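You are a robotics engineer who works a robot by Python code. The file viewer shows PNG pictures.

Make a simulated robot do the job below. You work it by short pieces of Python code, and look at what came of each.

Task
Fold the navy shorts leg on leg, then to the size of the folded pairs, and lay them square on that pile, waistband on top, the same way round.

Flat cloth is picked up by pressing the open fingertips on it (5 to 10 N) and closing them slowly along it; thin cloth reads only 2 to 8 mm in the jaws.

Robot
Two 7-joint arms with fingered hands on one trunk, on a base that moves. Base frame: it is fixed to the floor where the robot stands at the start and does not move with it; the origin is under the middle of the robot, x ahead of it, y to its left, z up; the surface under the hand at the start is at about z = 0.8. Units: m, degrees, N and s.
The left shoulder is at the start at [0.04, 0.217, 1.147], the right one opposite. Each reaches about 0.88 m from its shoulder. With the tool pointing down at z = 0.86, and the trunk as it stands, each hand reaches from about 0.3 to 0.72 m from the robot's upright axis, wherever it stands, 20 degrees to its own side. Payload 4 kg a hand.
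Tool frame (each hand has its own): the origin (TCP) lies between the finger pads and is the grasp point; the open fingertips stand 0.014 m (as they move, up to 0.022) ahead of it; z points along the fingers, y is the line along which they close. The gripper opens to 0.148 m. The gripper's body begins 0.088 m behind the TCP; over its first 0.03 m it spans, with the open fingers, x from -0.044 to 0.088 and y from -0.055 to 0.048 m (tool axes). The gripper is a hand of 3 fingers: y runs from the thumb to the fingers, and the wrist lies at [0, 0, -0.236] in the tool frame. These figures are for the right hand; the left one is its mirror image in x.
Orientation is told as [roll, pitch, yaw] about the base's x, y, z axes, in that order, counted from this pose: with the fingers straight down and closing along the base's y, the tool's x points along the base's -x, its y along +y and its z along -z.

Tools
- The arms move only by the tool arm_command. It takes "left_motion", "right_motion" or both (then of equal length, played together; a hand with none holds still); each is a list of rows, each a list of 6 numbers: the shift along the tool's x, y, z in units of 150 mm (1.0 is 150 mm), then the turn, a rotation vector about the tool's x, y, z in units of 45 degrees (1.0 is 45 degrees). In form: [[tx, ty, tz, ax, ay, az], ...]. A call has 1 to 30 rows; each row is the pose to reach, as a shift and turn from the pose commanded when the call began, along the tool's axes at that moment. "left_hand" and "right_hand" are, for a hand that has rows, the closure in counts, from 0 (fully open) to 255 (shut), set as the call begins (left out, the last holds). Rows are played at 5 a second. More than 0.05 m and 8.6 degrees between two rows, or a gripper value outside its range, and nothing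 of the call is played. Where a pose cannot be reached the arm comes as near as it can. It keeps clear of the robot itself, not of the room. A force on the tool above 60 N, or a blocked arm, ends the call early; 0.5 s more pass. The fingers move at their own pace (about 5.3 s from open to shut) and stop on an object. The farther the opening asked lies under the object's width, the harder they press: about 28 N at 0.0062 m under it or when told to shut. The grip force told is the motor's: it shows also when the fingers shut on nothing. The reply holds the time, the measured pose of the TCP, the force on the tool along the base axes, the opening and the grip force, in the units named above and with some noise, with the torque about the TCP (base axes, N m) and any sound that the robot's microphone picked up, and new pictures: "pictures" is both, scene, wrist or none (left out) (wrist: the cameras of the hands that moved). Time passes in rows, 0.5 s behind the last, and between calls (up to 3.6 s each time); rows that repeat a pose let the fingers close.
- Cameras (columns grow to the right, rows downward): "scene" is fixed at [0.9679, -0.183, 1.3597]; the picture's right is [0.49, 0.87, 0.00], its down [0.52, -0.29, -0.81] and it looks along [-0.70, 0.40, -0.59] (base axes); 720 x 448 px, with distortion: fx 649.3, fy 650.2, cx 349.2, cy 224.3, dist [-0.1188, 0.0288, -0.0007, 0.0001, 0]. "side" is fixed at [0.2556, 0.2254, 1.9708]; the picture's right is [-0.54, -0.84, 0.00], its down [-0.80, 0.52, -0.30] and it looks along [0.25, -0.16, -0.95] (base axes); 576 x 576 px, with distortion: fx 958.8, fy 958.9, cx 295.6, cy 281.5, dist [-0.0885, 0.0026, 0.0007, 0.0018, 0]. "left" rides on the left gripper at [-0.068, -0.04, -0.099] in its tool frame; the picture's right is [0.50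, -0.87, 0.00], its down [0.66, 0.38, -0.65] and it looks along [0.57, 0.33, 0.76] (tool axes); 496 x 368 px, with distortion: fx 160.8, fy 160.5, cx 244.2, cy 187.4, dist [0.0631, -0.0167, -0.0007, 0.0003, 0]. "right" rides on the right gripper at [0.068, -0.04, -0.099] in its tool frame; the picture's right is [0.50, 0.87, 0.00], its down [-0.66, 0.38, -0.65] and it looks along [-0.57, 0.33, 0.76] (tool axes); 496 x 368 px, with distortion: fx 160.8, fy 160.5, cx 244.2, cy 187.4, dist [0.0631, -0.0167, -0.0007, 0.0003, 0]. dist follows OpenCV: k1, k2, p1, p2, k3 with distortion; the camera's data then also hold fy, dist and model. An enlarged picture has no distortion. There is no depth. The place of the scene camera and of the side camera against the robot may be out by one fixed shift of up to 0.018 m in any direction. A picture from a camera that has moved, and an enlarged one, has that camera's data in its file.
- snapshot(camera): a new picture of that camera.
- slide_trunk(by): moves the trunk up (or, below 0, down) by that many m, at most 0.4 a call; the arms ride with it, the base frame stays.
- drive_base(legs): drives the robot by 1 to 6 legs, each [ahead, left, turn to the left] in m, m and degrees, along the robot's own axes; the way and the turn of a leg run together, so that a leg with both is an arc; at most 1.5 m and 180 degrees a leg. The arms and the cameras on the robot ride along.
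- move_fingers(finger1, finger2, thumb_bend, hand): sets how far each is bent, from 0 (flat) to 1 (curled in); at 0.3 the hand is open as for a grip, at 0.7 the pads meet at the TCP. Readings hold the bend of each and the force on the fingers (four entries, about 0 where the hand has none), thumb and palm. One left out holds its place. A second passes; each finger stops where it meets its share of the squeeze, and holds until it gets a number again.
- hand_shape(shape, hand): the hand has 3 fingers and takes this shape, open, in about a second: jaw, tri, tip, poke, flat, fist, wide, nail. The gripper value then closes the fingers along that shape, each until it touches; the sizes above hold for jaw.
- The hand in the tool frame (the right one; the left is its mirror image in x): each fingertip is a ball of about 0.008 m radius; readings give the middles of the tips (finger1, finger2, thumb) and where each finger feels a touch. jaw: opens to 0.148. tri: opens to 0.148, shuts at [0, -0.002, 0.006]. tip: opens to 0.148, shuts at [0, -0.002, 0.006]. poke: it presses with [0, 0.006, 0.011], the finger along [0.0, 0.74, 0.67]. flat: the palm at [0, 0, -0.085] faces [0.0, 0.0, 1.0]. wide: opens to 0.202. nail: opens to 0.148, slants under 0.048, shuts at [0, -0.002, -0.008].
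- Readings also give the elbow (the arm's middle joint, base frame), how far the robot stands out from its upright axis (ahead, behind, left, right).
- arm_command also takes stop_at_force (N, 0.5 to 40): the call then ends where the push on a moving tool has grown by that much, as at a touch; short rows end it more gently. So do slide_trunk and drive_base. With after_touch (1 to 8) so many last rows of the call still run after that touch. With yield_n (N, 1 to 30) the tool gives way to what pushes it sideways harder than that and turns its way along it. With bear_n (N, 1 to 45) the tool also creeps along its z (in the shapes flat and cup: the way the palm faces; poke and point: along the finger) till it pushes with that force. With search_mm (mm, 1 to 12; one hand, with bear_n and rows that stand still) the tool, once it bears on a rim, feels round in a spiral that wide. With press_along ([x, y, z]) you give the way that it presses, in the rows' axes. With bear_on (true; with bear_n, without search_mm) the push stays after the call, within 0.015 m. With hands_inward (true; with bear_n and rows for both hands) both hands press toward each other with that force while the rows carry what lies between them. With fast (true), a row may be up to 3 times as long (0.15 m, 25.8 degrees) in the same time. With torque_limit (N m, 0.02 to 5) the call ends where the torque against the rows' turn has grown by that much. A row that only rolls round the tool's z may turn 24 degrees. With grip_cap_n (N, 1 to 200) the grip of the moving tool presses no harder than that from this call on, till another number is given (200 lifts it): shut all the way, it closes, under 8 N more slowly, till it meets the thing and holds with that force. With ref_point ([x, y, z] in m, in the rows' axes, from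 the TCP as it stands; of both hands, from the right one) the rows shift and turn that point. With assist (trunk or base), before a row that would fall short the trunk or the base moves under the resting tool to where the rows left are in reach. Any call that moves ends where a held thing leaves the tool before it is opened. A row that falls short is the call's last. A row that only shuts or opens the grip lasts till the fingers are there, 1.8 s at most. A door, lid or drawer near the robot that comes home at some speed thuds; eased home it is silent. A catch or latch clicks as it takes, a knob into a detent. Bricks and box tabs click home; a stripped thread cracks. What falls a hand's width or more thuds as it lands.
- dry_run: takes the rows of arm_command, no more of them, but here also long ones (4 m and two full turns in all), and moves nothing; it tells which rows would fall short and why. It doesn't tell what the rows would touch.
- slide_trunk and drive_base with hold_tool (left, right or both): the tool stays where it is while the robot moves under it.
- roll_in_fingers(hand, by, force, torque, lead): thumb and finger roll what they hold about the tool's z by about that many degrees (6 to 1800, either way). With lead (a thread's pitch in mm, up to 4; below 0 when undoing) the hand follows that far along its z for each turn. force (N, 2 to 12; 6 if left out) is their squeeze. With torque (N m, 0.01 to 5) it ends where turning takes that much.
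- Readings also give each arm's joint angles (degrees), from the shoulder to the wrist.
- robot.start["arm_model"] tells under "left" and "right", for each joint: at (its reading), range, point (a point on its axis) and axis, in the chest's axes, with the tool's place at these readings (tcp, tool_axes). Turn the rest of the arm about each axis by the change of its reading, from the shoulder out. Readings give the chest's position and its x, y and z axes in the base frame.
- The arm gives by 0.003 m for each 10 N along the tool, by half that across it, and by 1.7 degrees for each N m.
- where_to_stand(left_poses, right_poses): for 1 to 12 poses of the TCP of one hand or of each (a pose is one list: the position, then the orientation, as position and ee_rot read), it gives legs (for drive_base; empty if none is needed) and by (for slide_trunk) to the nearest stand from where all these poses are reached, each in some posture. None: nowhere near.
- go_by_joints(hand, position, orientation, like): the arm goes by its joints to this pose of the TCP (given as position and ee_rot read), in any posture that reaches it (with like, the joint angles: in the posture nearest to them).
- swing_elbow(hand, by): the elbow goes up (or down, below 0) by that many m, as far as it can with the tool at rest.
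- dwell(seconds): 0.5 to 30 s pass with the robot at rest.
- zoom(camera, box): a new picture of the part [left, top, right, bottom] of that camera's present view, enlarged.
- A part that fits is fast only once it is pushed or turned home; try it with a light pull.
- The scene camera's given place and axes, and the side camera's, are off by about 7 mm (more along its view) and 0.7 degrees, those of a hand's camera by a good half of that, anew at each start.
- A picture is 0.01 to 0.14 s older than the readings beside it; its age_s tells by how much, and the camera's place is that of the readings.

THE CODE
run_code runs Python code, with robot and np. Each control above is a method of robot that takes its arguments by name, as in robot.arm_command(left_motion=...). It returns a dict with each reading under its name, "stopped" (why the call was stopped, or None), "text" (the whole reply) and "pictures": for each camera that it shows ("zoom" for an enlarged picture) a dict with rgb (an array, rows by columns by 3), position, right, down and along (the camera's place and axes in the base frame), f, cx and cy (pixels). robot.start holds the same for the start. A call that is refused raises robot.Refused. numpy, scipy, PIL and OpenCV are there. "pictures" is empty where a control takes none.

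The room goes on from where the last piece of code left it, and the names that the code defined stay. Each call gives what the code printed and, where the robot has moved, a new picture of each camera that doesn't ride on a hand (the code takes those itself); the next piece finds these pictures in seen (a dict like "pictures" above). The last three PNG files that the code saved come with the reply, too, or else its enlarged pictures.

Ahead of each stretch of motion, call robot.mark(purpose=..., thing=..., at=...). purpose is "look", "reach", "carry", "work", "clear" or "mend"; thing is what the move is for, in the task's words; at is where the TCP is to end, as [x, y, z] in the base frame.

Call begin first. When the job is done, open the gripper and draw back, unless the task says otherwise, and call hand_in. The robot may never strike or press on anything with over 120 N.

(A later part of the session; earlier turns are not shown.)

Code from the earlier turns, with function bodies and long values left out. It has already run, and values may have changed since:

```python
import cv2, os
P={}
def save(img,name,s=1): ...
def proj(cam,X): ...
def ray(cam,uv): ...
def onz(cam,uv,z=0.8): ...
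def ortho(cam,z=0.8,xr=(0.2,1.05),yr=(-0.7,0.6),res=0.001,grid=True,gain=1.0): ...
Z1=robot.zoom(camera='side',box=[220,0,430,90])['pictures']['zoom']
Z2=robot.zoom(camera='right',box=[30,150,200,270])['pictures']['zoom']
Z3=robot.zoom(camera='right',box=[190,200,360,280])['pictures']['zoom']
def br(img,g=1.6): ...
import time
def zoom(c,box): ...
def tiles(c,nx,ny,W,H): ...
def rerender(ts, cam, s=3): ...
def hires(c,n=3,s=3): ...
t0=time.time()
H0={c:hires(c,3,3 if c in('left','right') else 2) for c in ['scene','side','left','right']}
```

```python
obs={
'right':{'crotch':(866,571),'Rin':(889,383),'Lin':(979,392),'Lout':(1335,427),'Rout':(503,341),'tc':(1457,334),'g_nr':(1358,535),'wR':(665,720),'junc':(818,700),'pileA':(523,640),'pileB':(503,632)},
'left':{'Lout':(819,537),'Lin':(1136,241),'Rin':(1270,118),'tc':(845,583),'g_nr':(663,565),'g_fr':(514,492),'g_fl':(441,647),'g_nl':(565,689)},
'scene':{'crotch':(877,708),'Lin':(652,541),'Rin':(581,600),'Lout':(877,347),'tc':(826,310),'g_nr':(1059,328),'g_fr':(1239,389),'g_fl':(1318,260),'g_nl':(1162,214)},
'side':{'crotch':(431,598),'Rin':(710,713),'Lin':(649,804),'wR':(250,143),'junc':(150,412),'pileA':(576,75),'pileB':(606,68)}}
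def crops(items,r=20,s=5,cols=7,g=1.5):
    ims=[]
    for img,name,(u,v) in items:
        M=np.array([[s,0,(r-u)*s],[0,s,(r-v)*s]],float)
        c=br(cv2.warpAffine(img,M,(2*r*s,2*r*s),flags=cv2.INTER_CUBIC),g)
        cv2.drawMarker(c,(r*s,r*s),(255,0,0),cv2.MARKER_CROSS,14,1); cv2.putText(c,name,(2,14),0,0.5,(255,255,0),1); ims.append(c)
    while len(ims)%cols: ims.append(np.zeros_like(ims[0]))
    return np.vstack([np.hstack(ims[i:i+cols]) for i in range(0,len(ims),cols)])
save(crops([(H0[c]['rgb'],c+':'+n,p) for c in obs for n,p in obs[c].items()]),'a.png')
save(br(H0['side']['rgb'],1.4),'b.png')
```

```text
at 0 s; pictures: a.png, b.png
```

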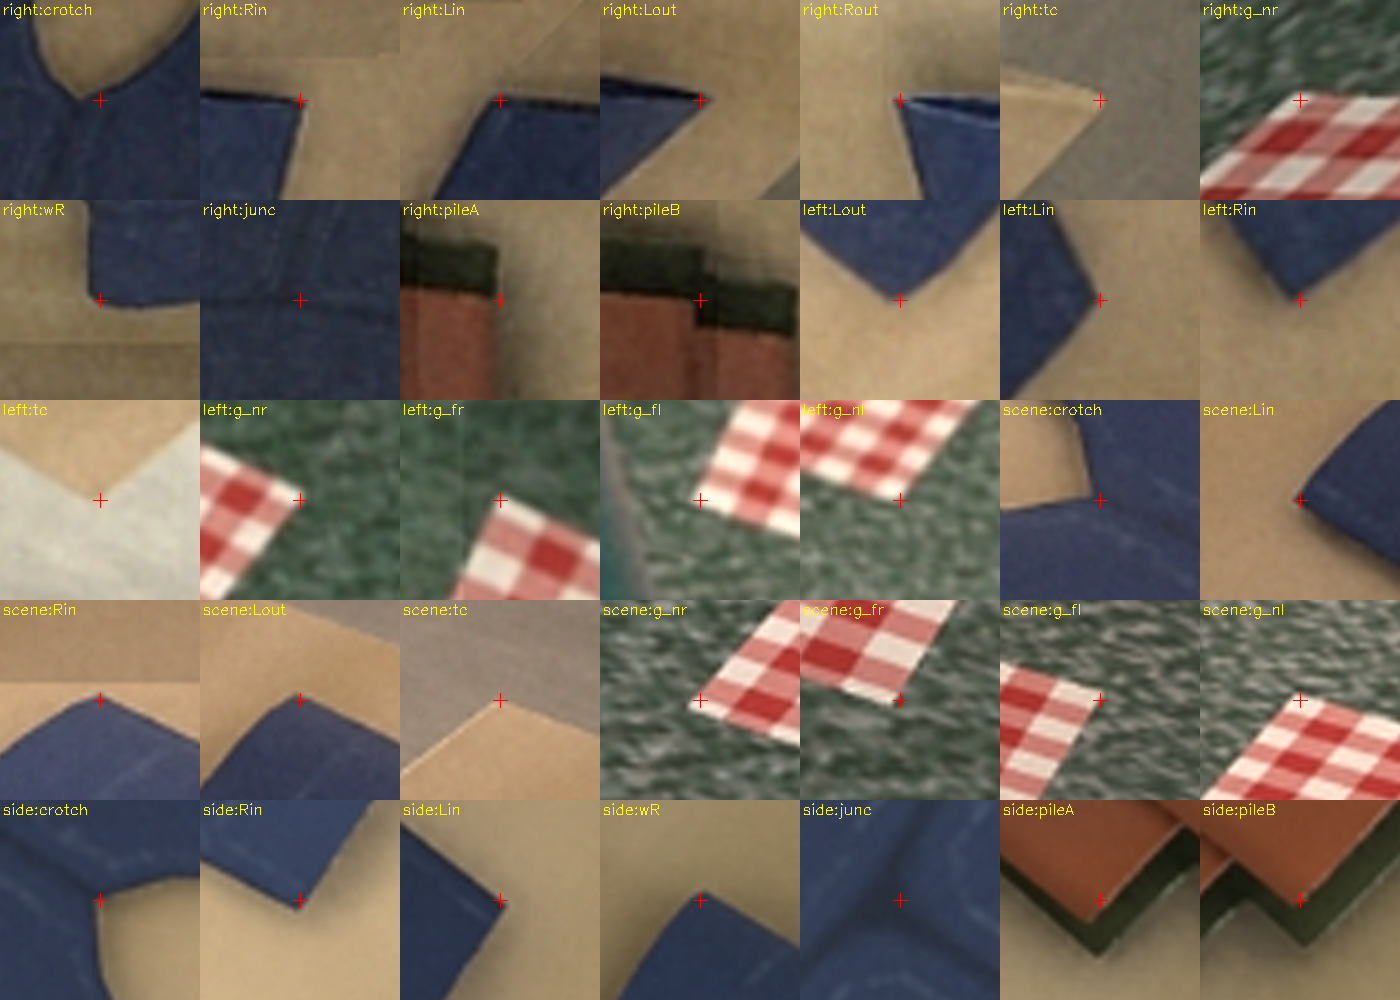

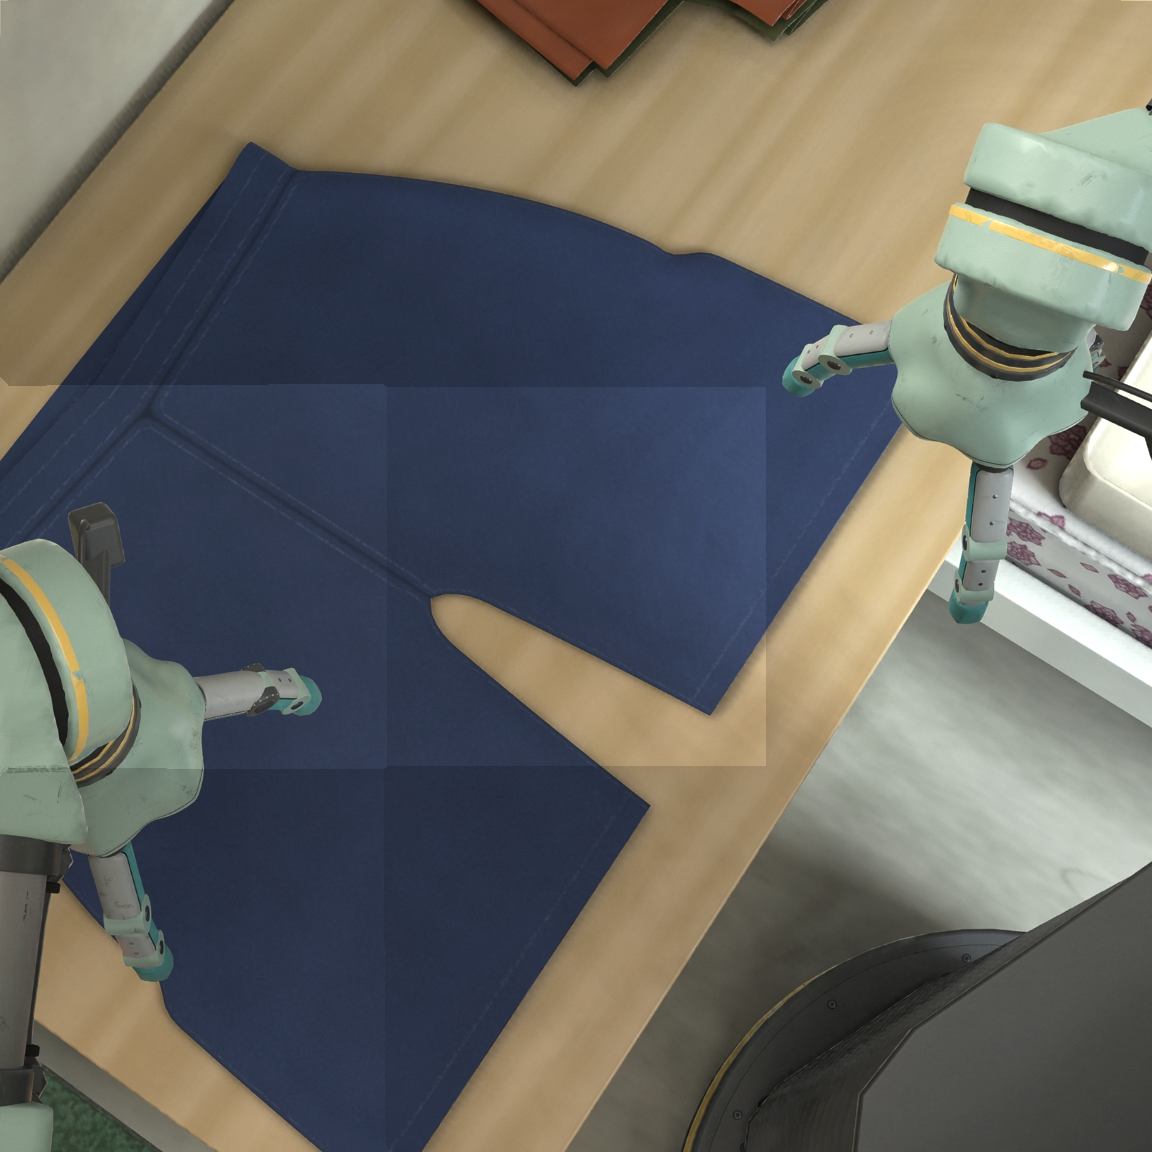

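```python
from scipy.spatial.transform import Rotation as Rot
from scipy.optimize import least_squares
R0=np.diag([-1.,1,-1])
def Rof(rpy): return Rot.from_euler('xyz',rpy,degrees=True).as_matrix()@R0
def rpyof(R): return Rot.from_matrix(R@R0.T).as_euler('xyz',degrees=True)
S0=robot.start
tips={}
for h in('left','right'):
    for i,t in enumerate(S0[h+'_fingertips']): tips[h[0]+str(i)]=np.array(S0[h+'_position'])+Rof(S0[h+'_ee_rot'])@np.array(t)
print(tips)
obs={
'right':{'crotch':(862,571),'Rin':(889.5,383),'Lin':(977.5,392),'Lout':(1337,427),'Rout':(502.5,340.5),'tc':(1457.5,333.5),'g_nr':(1358,533.5),'wR':(663,720.5),'junc':(816,702),'pileA':(522,638.6),'pileB':(502,631.4)},
'left':{'Lout':(819,537.5),'Lin':(1135.5,241),'Rin':(1269,118),'tc':(844,583.5),'g_nr':(663.5,564),'g_fr':(514,491),'g_fl':(439.5,647),'g_nl':(565,689)},
'scene':{'crotch':(875.5,707.5),'Lin':(651.5,541),'Rin':(581,599),'Lout':(876.5,345.5),'tc':(826,309.5),'g_nr':(1056.5,329),'g_fr':(1238.5,390),'g_fl':(1318,258.5),'g_nl':(1161,213),
 'r2':(101,321),'r1':(430,320),'r0':(333,191),'l2':(978,179),'l0':(1250,184),'l1':(1063,91)},
'side':{'crotch':(430.5,598),'Rin':(710,715),'Lin':(650.5,805),'wR':(250,141),'junc':(147,414),'pileA':(574,79.6),'pileB':(605,68.5),
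 'r1':(798,381),'r0':(966,608),'l2':(306,694),'l1':(153,964)}}
cams=list(obs); names=sorted({n for c in obs for n in obs[c] if n not in tips})
def adj(cam,p):
    c=dict(cam); R=Rot.from_rotvec(p[3:6]).as_matrix(); c['position']=cam['position']+p[:3]
    for k in('right','down','along'): c[k]=R@cam[k]
    return c
X0=np.array([np.mean([onz(H0[c],obs[c][n],0.8)[0] for c in obs if n in obs[c]],0) for n in names])
def res(x):
    r=[]; X=x[24:].reshape(-1,3)
    for i,c in enumerate(cams):
        p=x[6*i:6*i+6]; cc=adj(H0[c],p)
        for n,uv in obs[c].items():
            Q=tips[n] if n in tips else X[names.index(n)]
            sg=3.0 if n in tips else (3 if n in('wR','junc') else 1.5)
            r+=list((proj(cc,Q)-uv)/sg)
        r+=list(p[:3]/(0.003 if c in('left','right') else 0.012))+list(p[3:]/np.radians(0.3 if c in('left','right') else 0.6))
    g=[names.index(n) for n in('g_nr','g_fr','g_fl','g_nl')]
    r+=list((X[g,2]-X[g,2].mean())/0.001)
    return np.array(r)
sol=least_squares(res,np.r_[np.zeros(24),X0.ravel()])
CAL={c:sol.x[6*i:6*i+6] for i,c in enumerate(cams)}
for c in cams: print(c,np.round(CAL[c][:3]*1000,1),np.round(np.degrees(CAL[c][3:]),2))
XL=dict(zip(names,sol.x[24:].reshape(-1,3)))
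for n in names: print(n,np.round(XL[n],4))
print(np.sqrt(np.mean(sol.fun**2)),np.abs(sol.fun).max())
C0={c:adj(H0[c],CAL[c]) for c in cams}
zt=XL['tc'][2]
for c,pts in [('right',[(1457.5,333.5),(1000,283),(600,227),(200,172),(0,152),(0,470),(220,700),(1027,765),(560,741)]),('side',[(565,1151),(800,777),(950,545),(0,287),(232,0),(35,1020),(210,1151)]),('scene',[(826,309.5),(56,895),(1439,545)])]:
    print(c,np.round(onz(C0[c],pts,zt)[:,:2],3).tolist())
```

```text
{'l0': array([0.58208942, 0.3685    , 1.06387661]), 'l1': array([0.43998842, 0.3688    , 1.06342463]), 'l2': array([0.51118988, 0.245     , 1.06420036]), 'r0': array([ 0.3718606 , -0.0524763 ,  1.06962375]), 'r1': array([ 0.51406   , -0.05252448,  1.06907557]), 'r2': array([ 0.44284606, -0.17520038,  1.06929949])}
right [ 0.6 -1.3  0.1] [-0.06  0.04 -0.14]
left [-0.5  0.8 -0.7] [-0.   -0.   -0.05]
scene [ 5.8  1.5 -9.3] [-0.28 -0.47  0.15]
side [-0.3 11.8  4. ] [ 0.38  0.09 -0.01]
Lin [0.4095 0.1011 0.8035]
Lout [0.2975 0.3584 0.8093]
Rin [0.4365 0.0384 0.8035]
Rout [ 3.4861 -1.6931 -5.3826]
crotch [0.5963 0.1446 0.803 ]
g_fl [0.3621 0.8083 0.8007]
g_fr [0.4739 0.5744 0.8007]
g_nl [0.2264 0.7442 0.8007]
g_nr [0.3376 0.5103 0.8007]
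junc [0.8031 0.2363 0.8101]
pileA [ 0.8554 -0.1307  0.817 ]
pileB [ 0.8495 -0.1523  0.8202]
tc [0.2199 0.3629 0.7996]
wR [0.9408 0.0793 0.8111]
0.3478334069378784 1.522256187053434
right [[0.22, 0.363], [0.352, 0.059], [0.454, -0.185], [0.548, -0.393], [0.593, -0.495], [0.87, -0.557], [1.179, -0.427], [0.789, 0.624], [1.082, -0.024]]
side [[0.265, 0.257], [0.374, 0.013], [0.445, -0.154], [0.945, 0.276], [1.055, 0.032], [0.502, 0.486], [0.379, 0.434]]
scene [[0.219, 0.364], [0.5, -0.284], [0.67, 0.555]]
at 0 s; pictures: none, as the robot has not moved
```

```python
TH=np.radians(23.5); eu=np.array([np.cos(TH),np.sin(TH),0]); ev=np.array([-np.sin(TH),np.cos(TH),0]); ez=np.array([0,0,1.])
RT=np.stack([eu,ev,ez],1)
def T(p): return np.asarray(p,float)@RT      # base -> table (u,v,z)
def B(q): return np.asarray(q,float)@RT.T    # table -> base
def orthoT(cam,z=0.805,ur=(0.25,1.05),vr=(-1.0,0.35),res=0.001,gain=1.4,st=0.1,grid=True):
    us=np.arange(ur[1],ur[0],-res); vs=np.arange(vr[1],vr[0],-res)
    V,U=np.meshgrid(vs,us)
    uv=proj(cam,B(np.stack([U,V,np.full_like(U,z)],-1))).astype(np.float32)
    im=br(cv2.remap(cam['rgb'],uv[...,0],uv[...,1],cv2.INTER_CUBIC),gain)
    if grid:
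        ov=im.copy(); a=np.arange(np.ceil(ur[0]/st)*st,ur[1],st); b=np.arange(np.ceil(vr[0]/st)*st,vr[1],st)
        for x in a: r=int(round((ur[1]-x)/res)); cv2.line(ov,(0,r),(im.shape[1],r),(255,255,0),1)
        for y in b: c=int(round((vr[1]-y)/res)); cv2.line(ov,(c,0),(c,im.shape[0]),(255,255,0),1)
        im=cv2.addWeighted(ov,0.25,im,0.75,0)
        for x in a: cv2.putText(im,'%.2f'%x,(2,int(round((ur[1]-x)/res))-2),0,0.45,(255,255,0),1)
        for y in b: cv2.putText(im,'%.2f'%y,(int(round((vr[1]-y)/res))+2,14),0,0.45,(255,255,0),1)
    return im
def tri(rays):
    A=np.zeros((3,3));b=np.zeros(3)
    for cam,uv in rays:
        d=ray(cam,uv)[0]; M=np.eye(3)-np.outer(d,d); A+=M; b+=M@cam['position']
    X=np.linalg.solve(A,b); return X,[float(np.round(np.linalg.norm(proj(c,X)-uv),1)) for c,uv in rays]
np.set_printoptions(precision=4,suppress=True,linewidth=160)
for n in names: print(n,T(XL[n]))
print('Rout',T(onz(C0['right'],(502.5,340.5),0.807)),'wL',T(onz(C0['right'],(941,741),0.811)))
print('floor pts right cam',T(onz(C0['right'],[(665,203),(665,178),(965,218),(968,243),(870,133),(800,60),(960,143),(1060,100)],0.0)))
print('chair',T(onz(C0['scene'],[(92,598),(152,465),(10,432)],0.0)))
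for z in(0.2,0.3,0.35,0.4,0.45,0.5):
    print(z,'right',T(onz(C0['right'],[(563,0),(578,205),(537,0),(557,205)],z))[:,:2].ravel(),'side',T(onz(C0['side'],[(930,585),(1151,725),(945,560),(1151,680)],z))[:,:2].ravel(),'left',T(onz(C0['left'],[(1385,153),(1455,340),(1437,110),(1487,230)],z))[:,:2].ravel())
save(orthoT(C0['side'],0.807),'a.png');save(orthoT(C0['right'],0.807),'b.png');save(orthoT(C0['scene'],0.807),'c.png')
```

```text
Lin [ 0.4158 -0.0706  0.8035]
Lout [0.4157 0.21   0.8093]
Rin [ 0.4156 -0.1388  0.8035]
Rout [ 2.5219 -2.9428 -5.3826]
crotch [ 0.6044 -0.1052  0.803 ]
g_fl [0.6544 0.5969 0.8007]
g_fr [0.6636 0.3378 0.8007]
g_nl [0.5044 0.5922 0.8007]
g_nr [0.5131 0.3333 0.8007]
junc [ 0.8307 -0.1036  0.8101]
pileA [ 0.7323 -0.4609  0.817 ]
pileB [ 0.7183 -0.4784  0.8202]
tc [0.3464 0.2451 0.7996]
wR [ 0.8944 -0.3024  0.8111]
Rout [[ 0.4159 -0.4228  0.807 ]] wL [[0.903  0.0924 0.811 ]]
floor pts right cam [[ 0.4011 -0.3907  0.    ]
 [ 0.3647 -0.391   0.    ]
 [ 0.365   0.1907  0.    ]
 [ 0.4027  0.2142  0.    ]
 [ 0.2654 -0.0293  0.    ]
 [ 0.1923 -0.1709  0.    ]
 [ 0.263   0.1347  0.    ]
 [ 0.1954  0.2807  0.    ]]
chair [[-0.779   0.0109  0.    ]
 [-0.9949  0.2677  0.    ]
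 [-1.297   0.1616  0.    ]]
0.2 right [ 0.1917 -0.5037  0.4013 -0.508   0.1957 -0.537   0.4054 -0.541 ] side [ 0.3518 -0.4952  0.1053 -0.4921  0.3525 -0.5251  0.1265 -0.5307] left [-0.1497 -0.5109 -0.5893 -0.5045 -0.1502 -0.5756 -0.406  -0.5839]
0.3 right [ 0.2018 -0.48    0.39   -0.4839  0.2054 -0.5099  0.3937 -0.5135] side [ 0.3505 -0.4608  0.1179 -0.4579  0.3512 -0.489   0.1379 -0.4943] left [-0.0675 -0.4547 -0.4617 -0.4491 -0.068  -0.5128 -0.2974 -0.5202]
0.35 right [ 0.2069 -0.4682  0.3843 -0.4718  0.2103 -0.4964  0.3878 -0.4998] side [ 0.3499 -0.4436  0.1242 -0.4408  0.3505 -0.4709  0.1436 -0.4761] left [-0.0264 -0.4266 -0.3979 -0.4213 -0.0268 -0.4813 -0.2431 -0.4884]
0.4 right [ 0.212  -0.4563  0.3786 -0.4598  0.2151 -0.4828  0.3819 -0.486 ] side [ 0.3492 -0.4264  0.1305 -0.4236  0.3498 -0.4528  0.1493 -0.4578] left [ 0.0147 -0.3986 -0.3341 -0.3936  0.0143 -0.4499 -0.1887 -0.4565]
0.45 right [ 0.2171 -0.4445  0.3729 -0.4477  0.22   -0.4693  0.376  -0.4723] side [ 0.3485 -0.4092  0.1368 -0.4065  0.3491 -0.4348  0.155  -0.4396] left [ 0.0558 -0.3705 -0.2704 -0.3658  0.0555 -0.4185 -0.1344 -0.4247]
0.5 right [ 0.2221 -0.4327  0.3673 -0.4357  0.2249 -0.4557  0.3701 -0.4585] side [ 0.3479 -0.3919  0.1431 -0.3894  0.3485 -0.4167  0.1607 -0.4214] left [ 0.0969 -0.3424 -0.2066 -0.3381  0.0966 -0.3871 -0.0801 -0.3928]
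at 0 s; pictures: a.png, b.png, c.png
```

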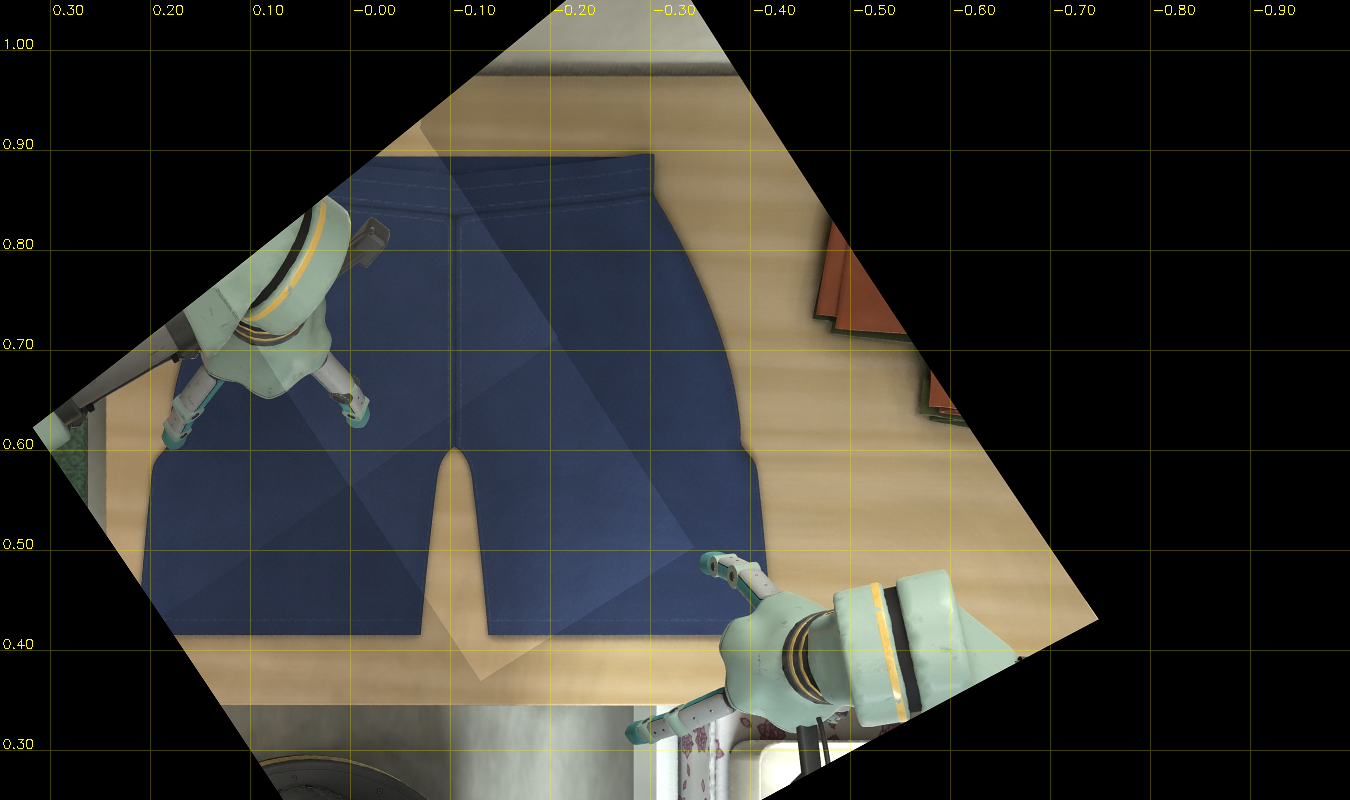

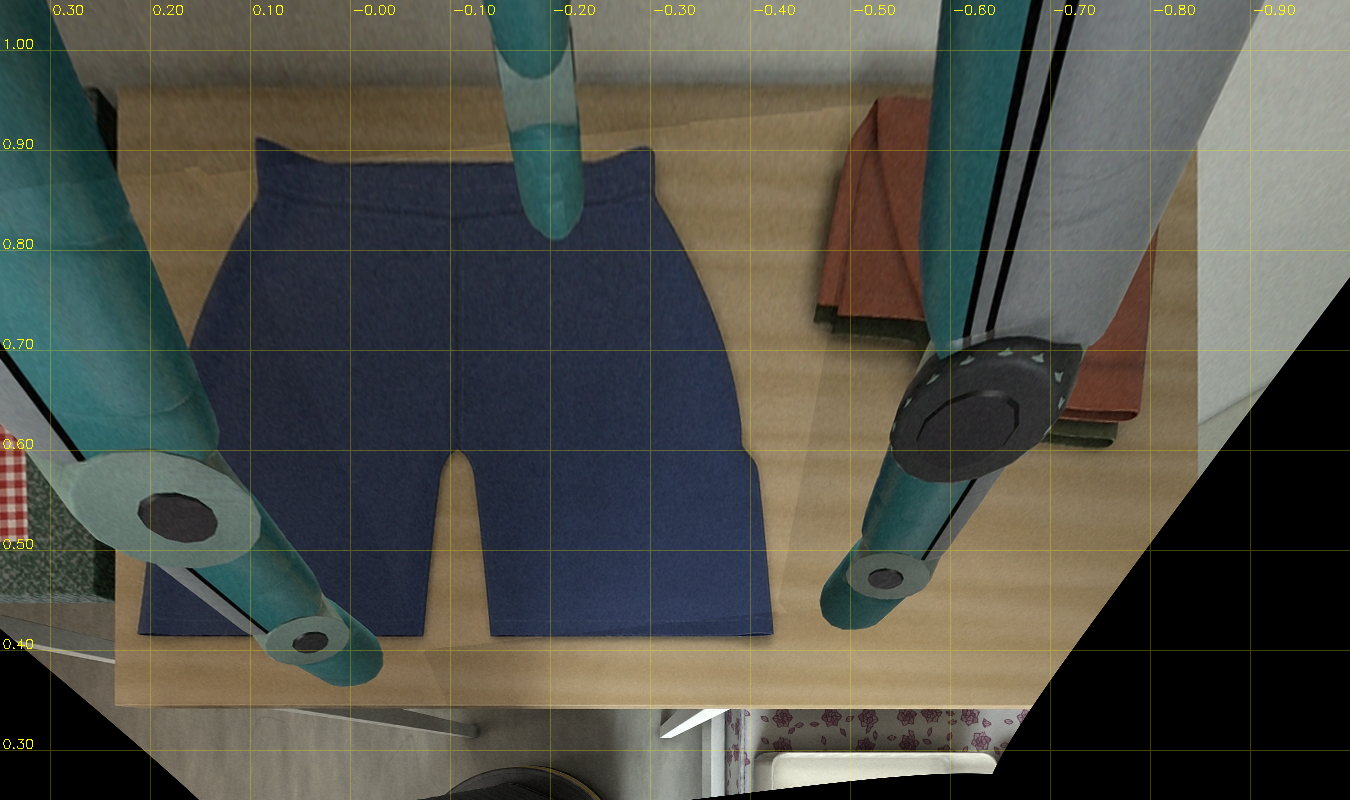

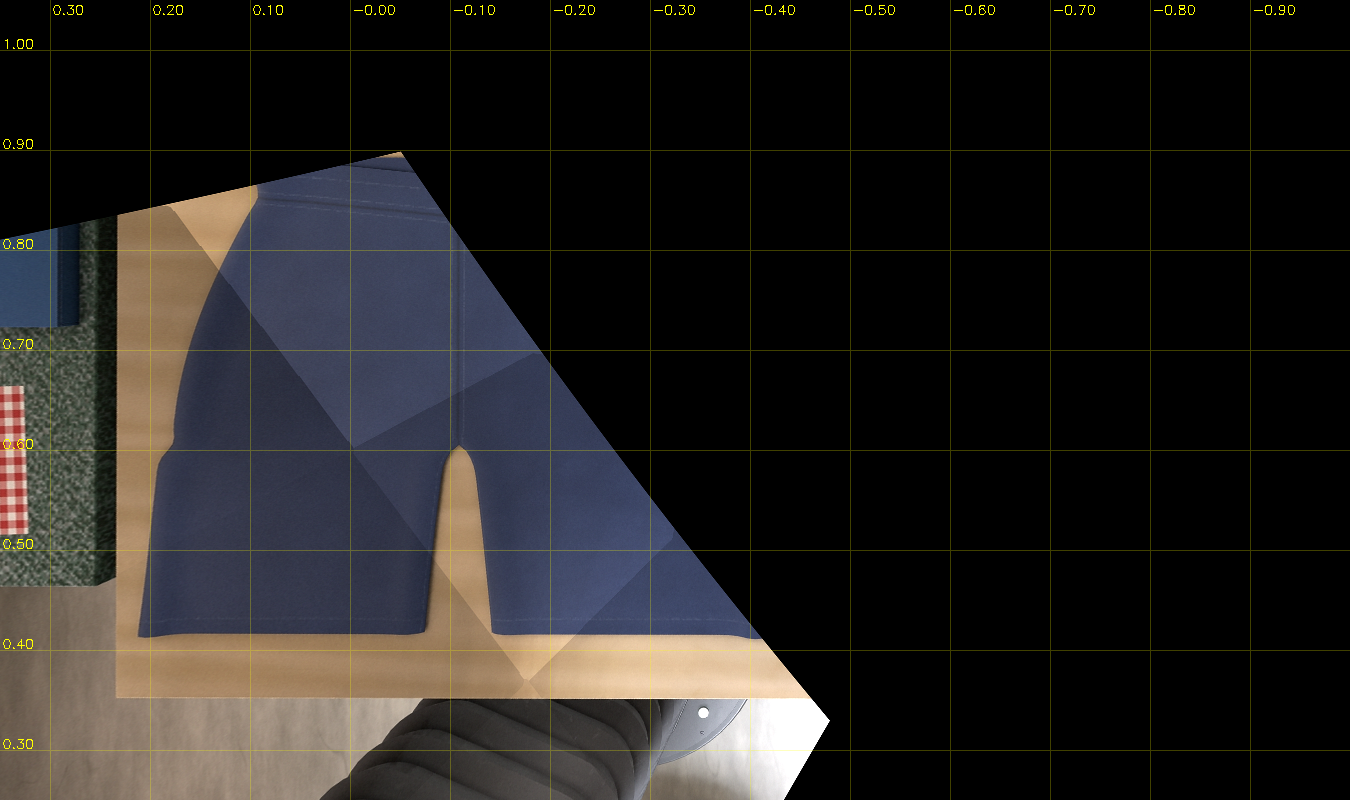

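```python
for z in (0.85,0.9,0.95,1.0):
    print(z,'side',onz(C0['side'],[(857,1151),(862,1092),(912,1028),(1151,865)],z)[:,:2].round(3).tolist())
    print(z,'scene',onz(C0['scene'],[(490,25),(535,58),(547,85),(528,118),(470,135),(215,180),(150,185),(95,168),(70,140),(38,42)],z)[:,:2].round(3).tolist())
    print(z,'left',onz(C0['left'],[(1267,805),(1297,767),(1380,722),(1487,693)],z)[:,:2].round(3).tolist())
save(np.hstack([ortho(C0[c],z=0.92,xr=(-0.35,0.35),yr=(-0.35,0.35),res=0.0012,gain=2.5) for c in ('side','scene','left')]),'a.png')
z1=zoom('scene',[0,0,300,190]); save(br(z1['rgb'],1.8),'b.png',2)
```

```text
0.85 side [[0.175, 0.117], [0.2, 0.096], [0.213, 0.052], [0.212, -0.121]]
0.85 scene [[-0.441, 0.336], [-0.313, 0.338], [-0.232, 0.317], [-0.161, 0.265], [-0.151, 0.2], [-0.179, -0.039], [-0.201, -0.094], [-0.269, -0.134], [-0.353, -0.147], [-0.688, -0.143]]
0.85 left [[-0.432, -0.0], [-0.318, -0.022], [-0.234, -0.088], [-0.22, -0.176]]
0.9 side [[0.178, 0.123], [0.202, 0.103], [0.215, 0.06], [0.214, -0.105]]
0.9 scene [[-0.3, 0.285], [-0.184, 0.286], [-0.112, 0.267], [-0.048, 0.22], [-0.039, 0.162], [-0.064, -0.053], [-0.083, -0.103], [-0.144, -0.139], [-0.221, -0.15], [-0.522, -0.147]]
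0.9 left [[-0.274, 0.045], [-0.177, 0.026], [-0.106, -0.029], [-0.095, -0.103]]
0.95 side [[0.182, 0.128], [0.205, 0.109], [0.217, 0.068], [0.216, -0.089]]
0.95 scene [[-0.159, 0.233], [-0.056, 0.234], [0.009, 0.217], [0.066, 0.175], [0.074, 0.124], [0.052, -0.067], [0.034, -0.112], [-0.02, -0.144], [-0.088, -0.154], [-0.356, -0.151]]
0.95 left [[-0.115, 0.09], [-0.036, 0.075], [0.021, 0.03], [0.03, -0.03]]
1.0 side [[0.185, 0.133], [0.207, 0.115], [0.219, 0.076], [0.218, -0.073]]
1.0 scene [[-0.017, 0.181], [0.073, 0.182], [0.129, 0.167], [0.179, 0.131], [0.186, 0.086], [0.167, -0.082], [0.151, -0.12], [0.104, -0.148], [0.045, -0.157], [-0.19, -0.155]]
1.0 left [[0.043, 0.135], [0.104, 0.124], [0.149, 0.089], [0.156, 0.043]]
at 0 s; pictures: a.png, b.png
```

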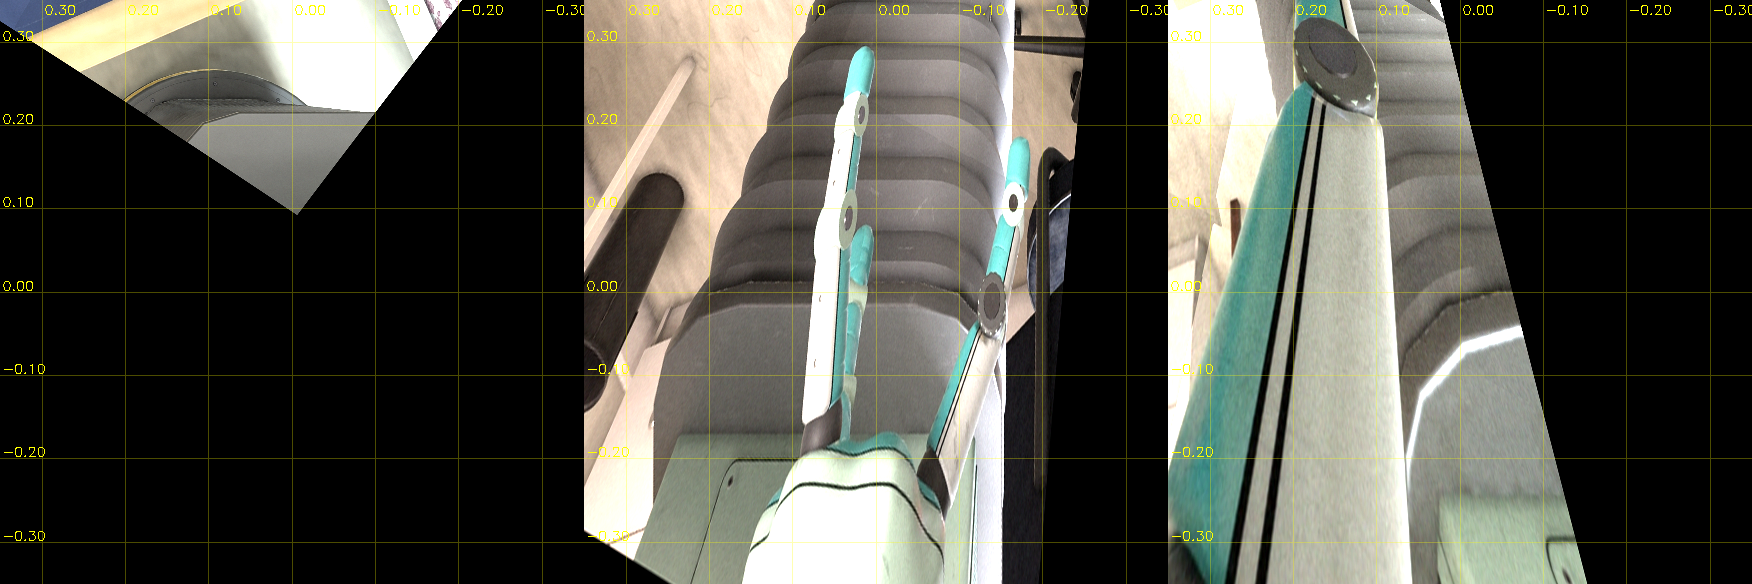

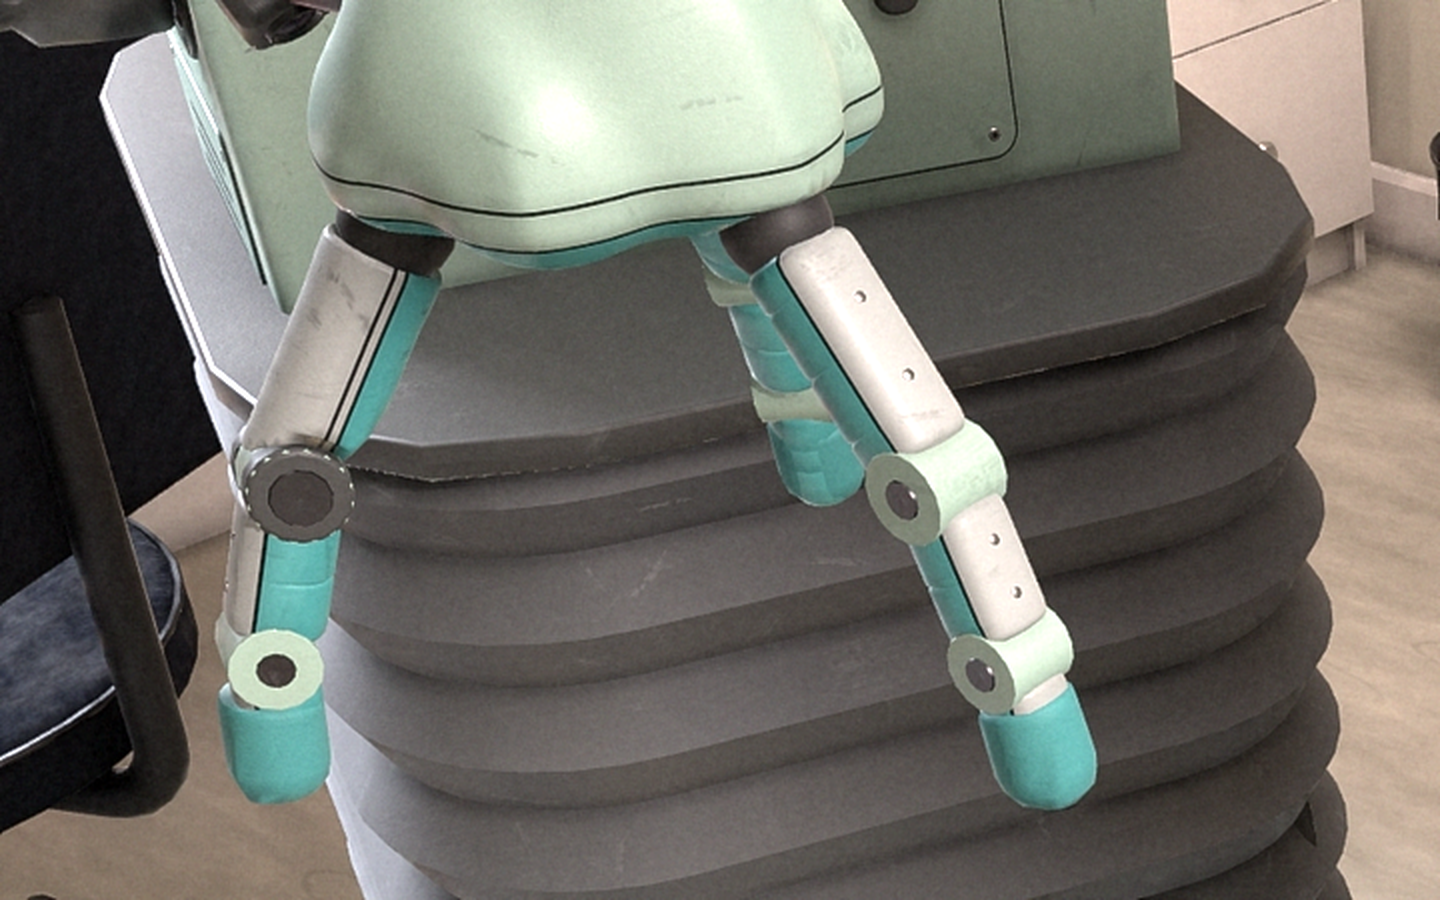

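```python
a=zoom('right',[160,100,230,150]); b=zoom('right',[205,215,265,255]); c=zoom('scene',[480,190,620,290]); d=zoom('side',[90,50,190,150])
e=zoom('scene',[300,250,460,370]); f=zoom('right',[35,160,95,200])
def rs(z,h=520,g=1.8): 
    im=z['rgb']; return br(cv2.resize(im,(int(im.shape[1]*h/im.shape[0]),h),interpolation=cv2.INTER_CUBIC),g)
save(np.hstack([rs(a),rs(b)]),'a.png');save(np.hstack([rs(c),rs(d)]),'b.png');save(np.hstack([rs(e),rs(f)]),'c.png')
```

```text
at 0 s; pictures: a.png, b.png, c.png
```

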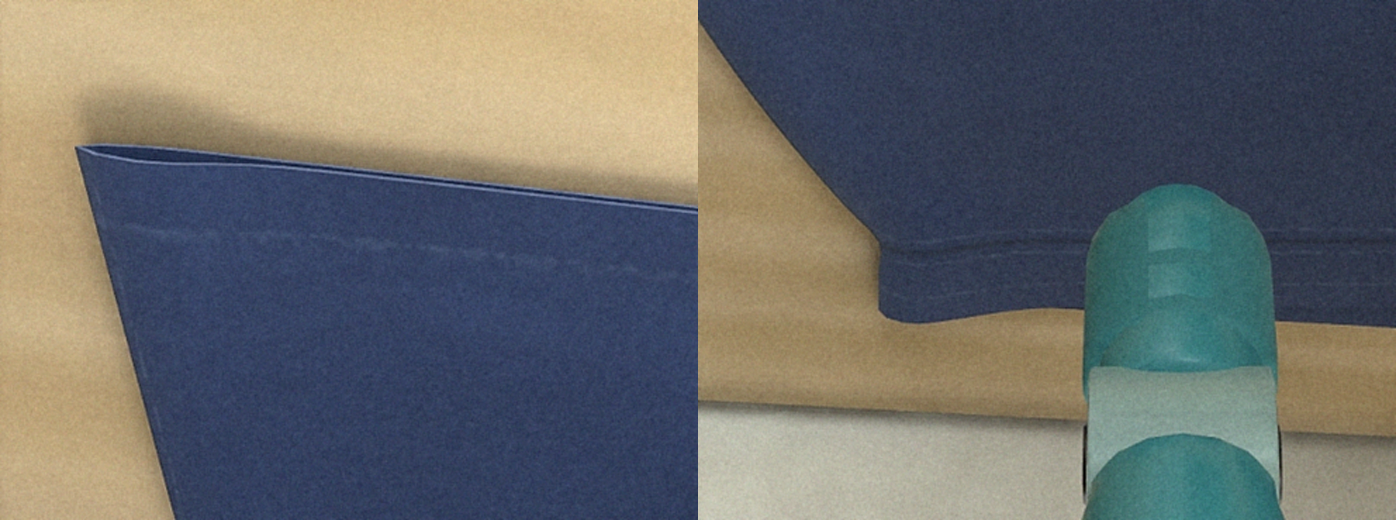

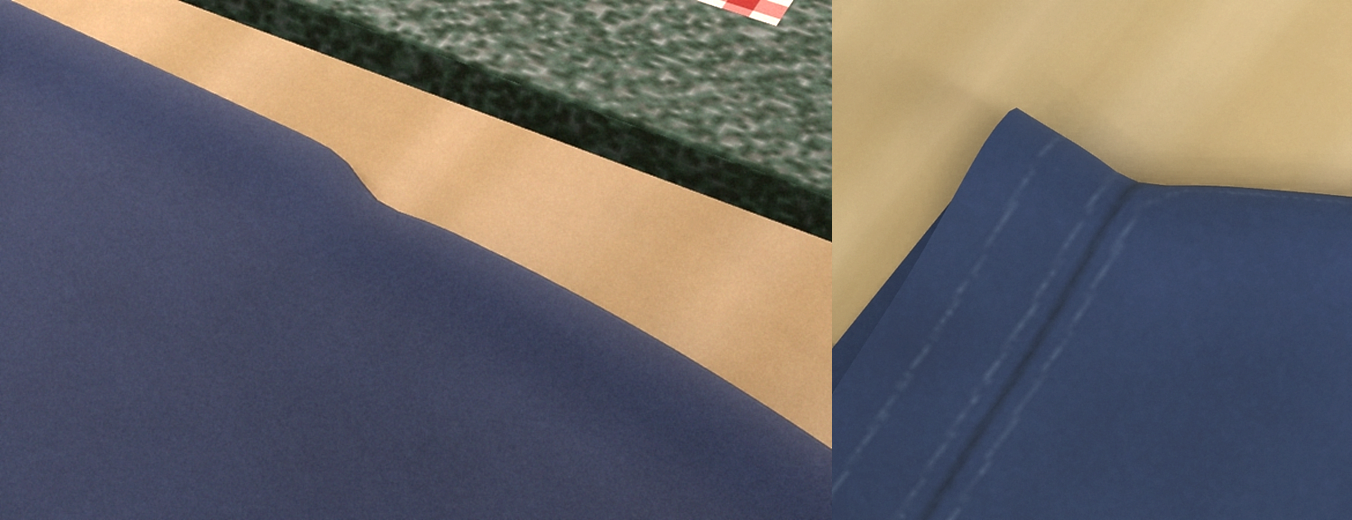

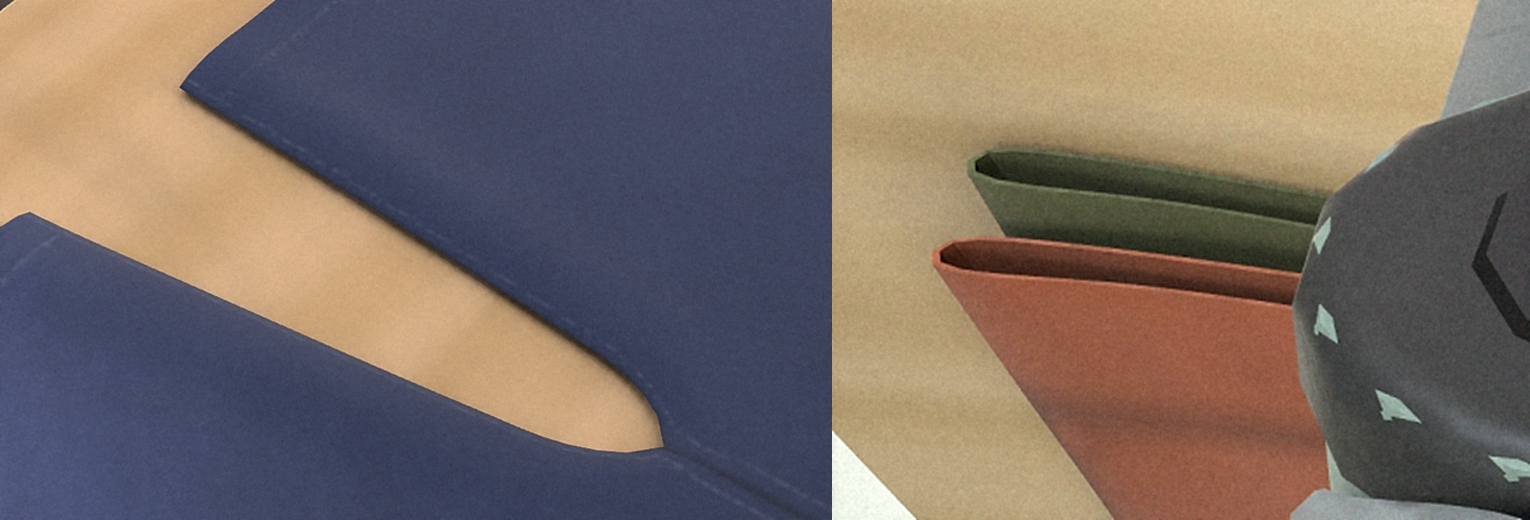

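```python
def Rz(a): return Rot.from_euler('z',a,degrees=True).as_matrix()
def Rx(a): return Rot.from_euler('x',a,degrees=True).as_matrix()
def Ry(a): return Rot.from_euler('y',a,degrees=True).as_matrix()
def ori(yaw=0,fwd=0,left=0):
    # table-frame orientation: yaw about the tool axis, then lean so that the fingers point forward (+u) / left (+v)
    return Rot.from_rotvec(np.radians([left,-fwd,0])).as_matrix()@Rz(yaw)@R0
LAST=robot.start
def cur(h,r=None):
    r=r or LAST
    return T(r[h+'_position']),RT.T@Rof(r[h+'_ee_rot'])
def mkrows(p0,R0_,poses):
    out=[]
    for p,R in poses:
        out.append([float(x) for x in np.r_[R0_.T@(np.asarray(p)-p0)/0.15,Rot.from_matrix(R0_.T@R).as_rotvec()/np.radians(45)]])
    return out
def stand(r=None):
    r=r or LAST; x,y,hd=r['robot x, y, heading']; q=T([x,y,0]); return np.array([q[0],q[1],hd-23.5])
def emul(s,pose,dz=0):
    # a table-frame pose seen from stand s, carried over to the present stand
    s0=stand(); p,R=pose; Q=Rz(s0[2]-s[2])
    return Q@(np.asarray(p,float)-[s[0],s[1],dz])+[s0[0],s0[1],0],Q@R
def dry(L=None,Rr=None):
    kw={}
    if L: kw['left_motion']=mkrows(*cur('left'),L)
    if Rr: kw['right_motion']=mkrows(*cur('right'),Rr)
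    try: return robot.dry_run(**kw)
    except robot.Refused as e: return {'text':'REFUSED '+str(e)}
def plan1(sA,sB,endR=20,endL=(25,-20)):
    L=[((0.86,-0.27,0.89),ori(0,8,-9)),((0.86,-0.27,0.815),ori(0,8,-9)),((0.86,-0.19,0.90),ori(0,20,-15)),((0.86,-0.105,0.965),ori(0,42,-30))]
    Rr=[((0.445,-0.387,0.89),ori(0,0,-9)),((0.445,-0.387,0.815),ori(0,0,-9)),((0.445,-0.25,0.95),ori(0,0,0)),((0.445,-0.105,1.08),ori(0,0,0))]
    L2=[L[-1],((0.86,-0.02,0.90),ori(0,35,-25)),((0.86,0.06,0.83),ori(0,*endL))]
    R2=[Rr[-1],((0.445,0.04,0.95),ori(0,0,endR/2)),((0.445,0.175,0.83),ori(0,0,endR))]
    return dry([emul(sA,p) for p in L]+[emul(sB,p) for p in L2],[emul(sA,p) for p in Rr]+[emul(sB,p) for p in R2])
r=plan1((0.075,-0.15,-35),(0.065,0.18,-30)); print(r.keys()); print(r['text'])
```

```text
dict_keys(['stopped', 'text', 'right hand would fall short', 'left fingertips at the last pose, as now bent (base frame)', 'right fingertips at the last pose, as now bent (base frame)', 'pictures'])
right hand would fall short: row 4 (row 4: the arm would meet the robot's body; short by 0.029 m and 0.0 degrees; another posture of the arm reaches the last pose; with assist the robot looks for a place from which the rows are in reach)
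left fingertips at the last pose, as now bent (base frame): [[0.789, 0.362, 0.843], [0.682, 0.289, 0.784], [0.785, 0.22, 0.854]]
right fingertips at the last pose, as now bent (base frame): [[0.25, 0.184, 0.84], [0.373, 0.254, 0.84], [0.369, 0.119, 0.798]]
at 0 s; pictures: scene, side
```

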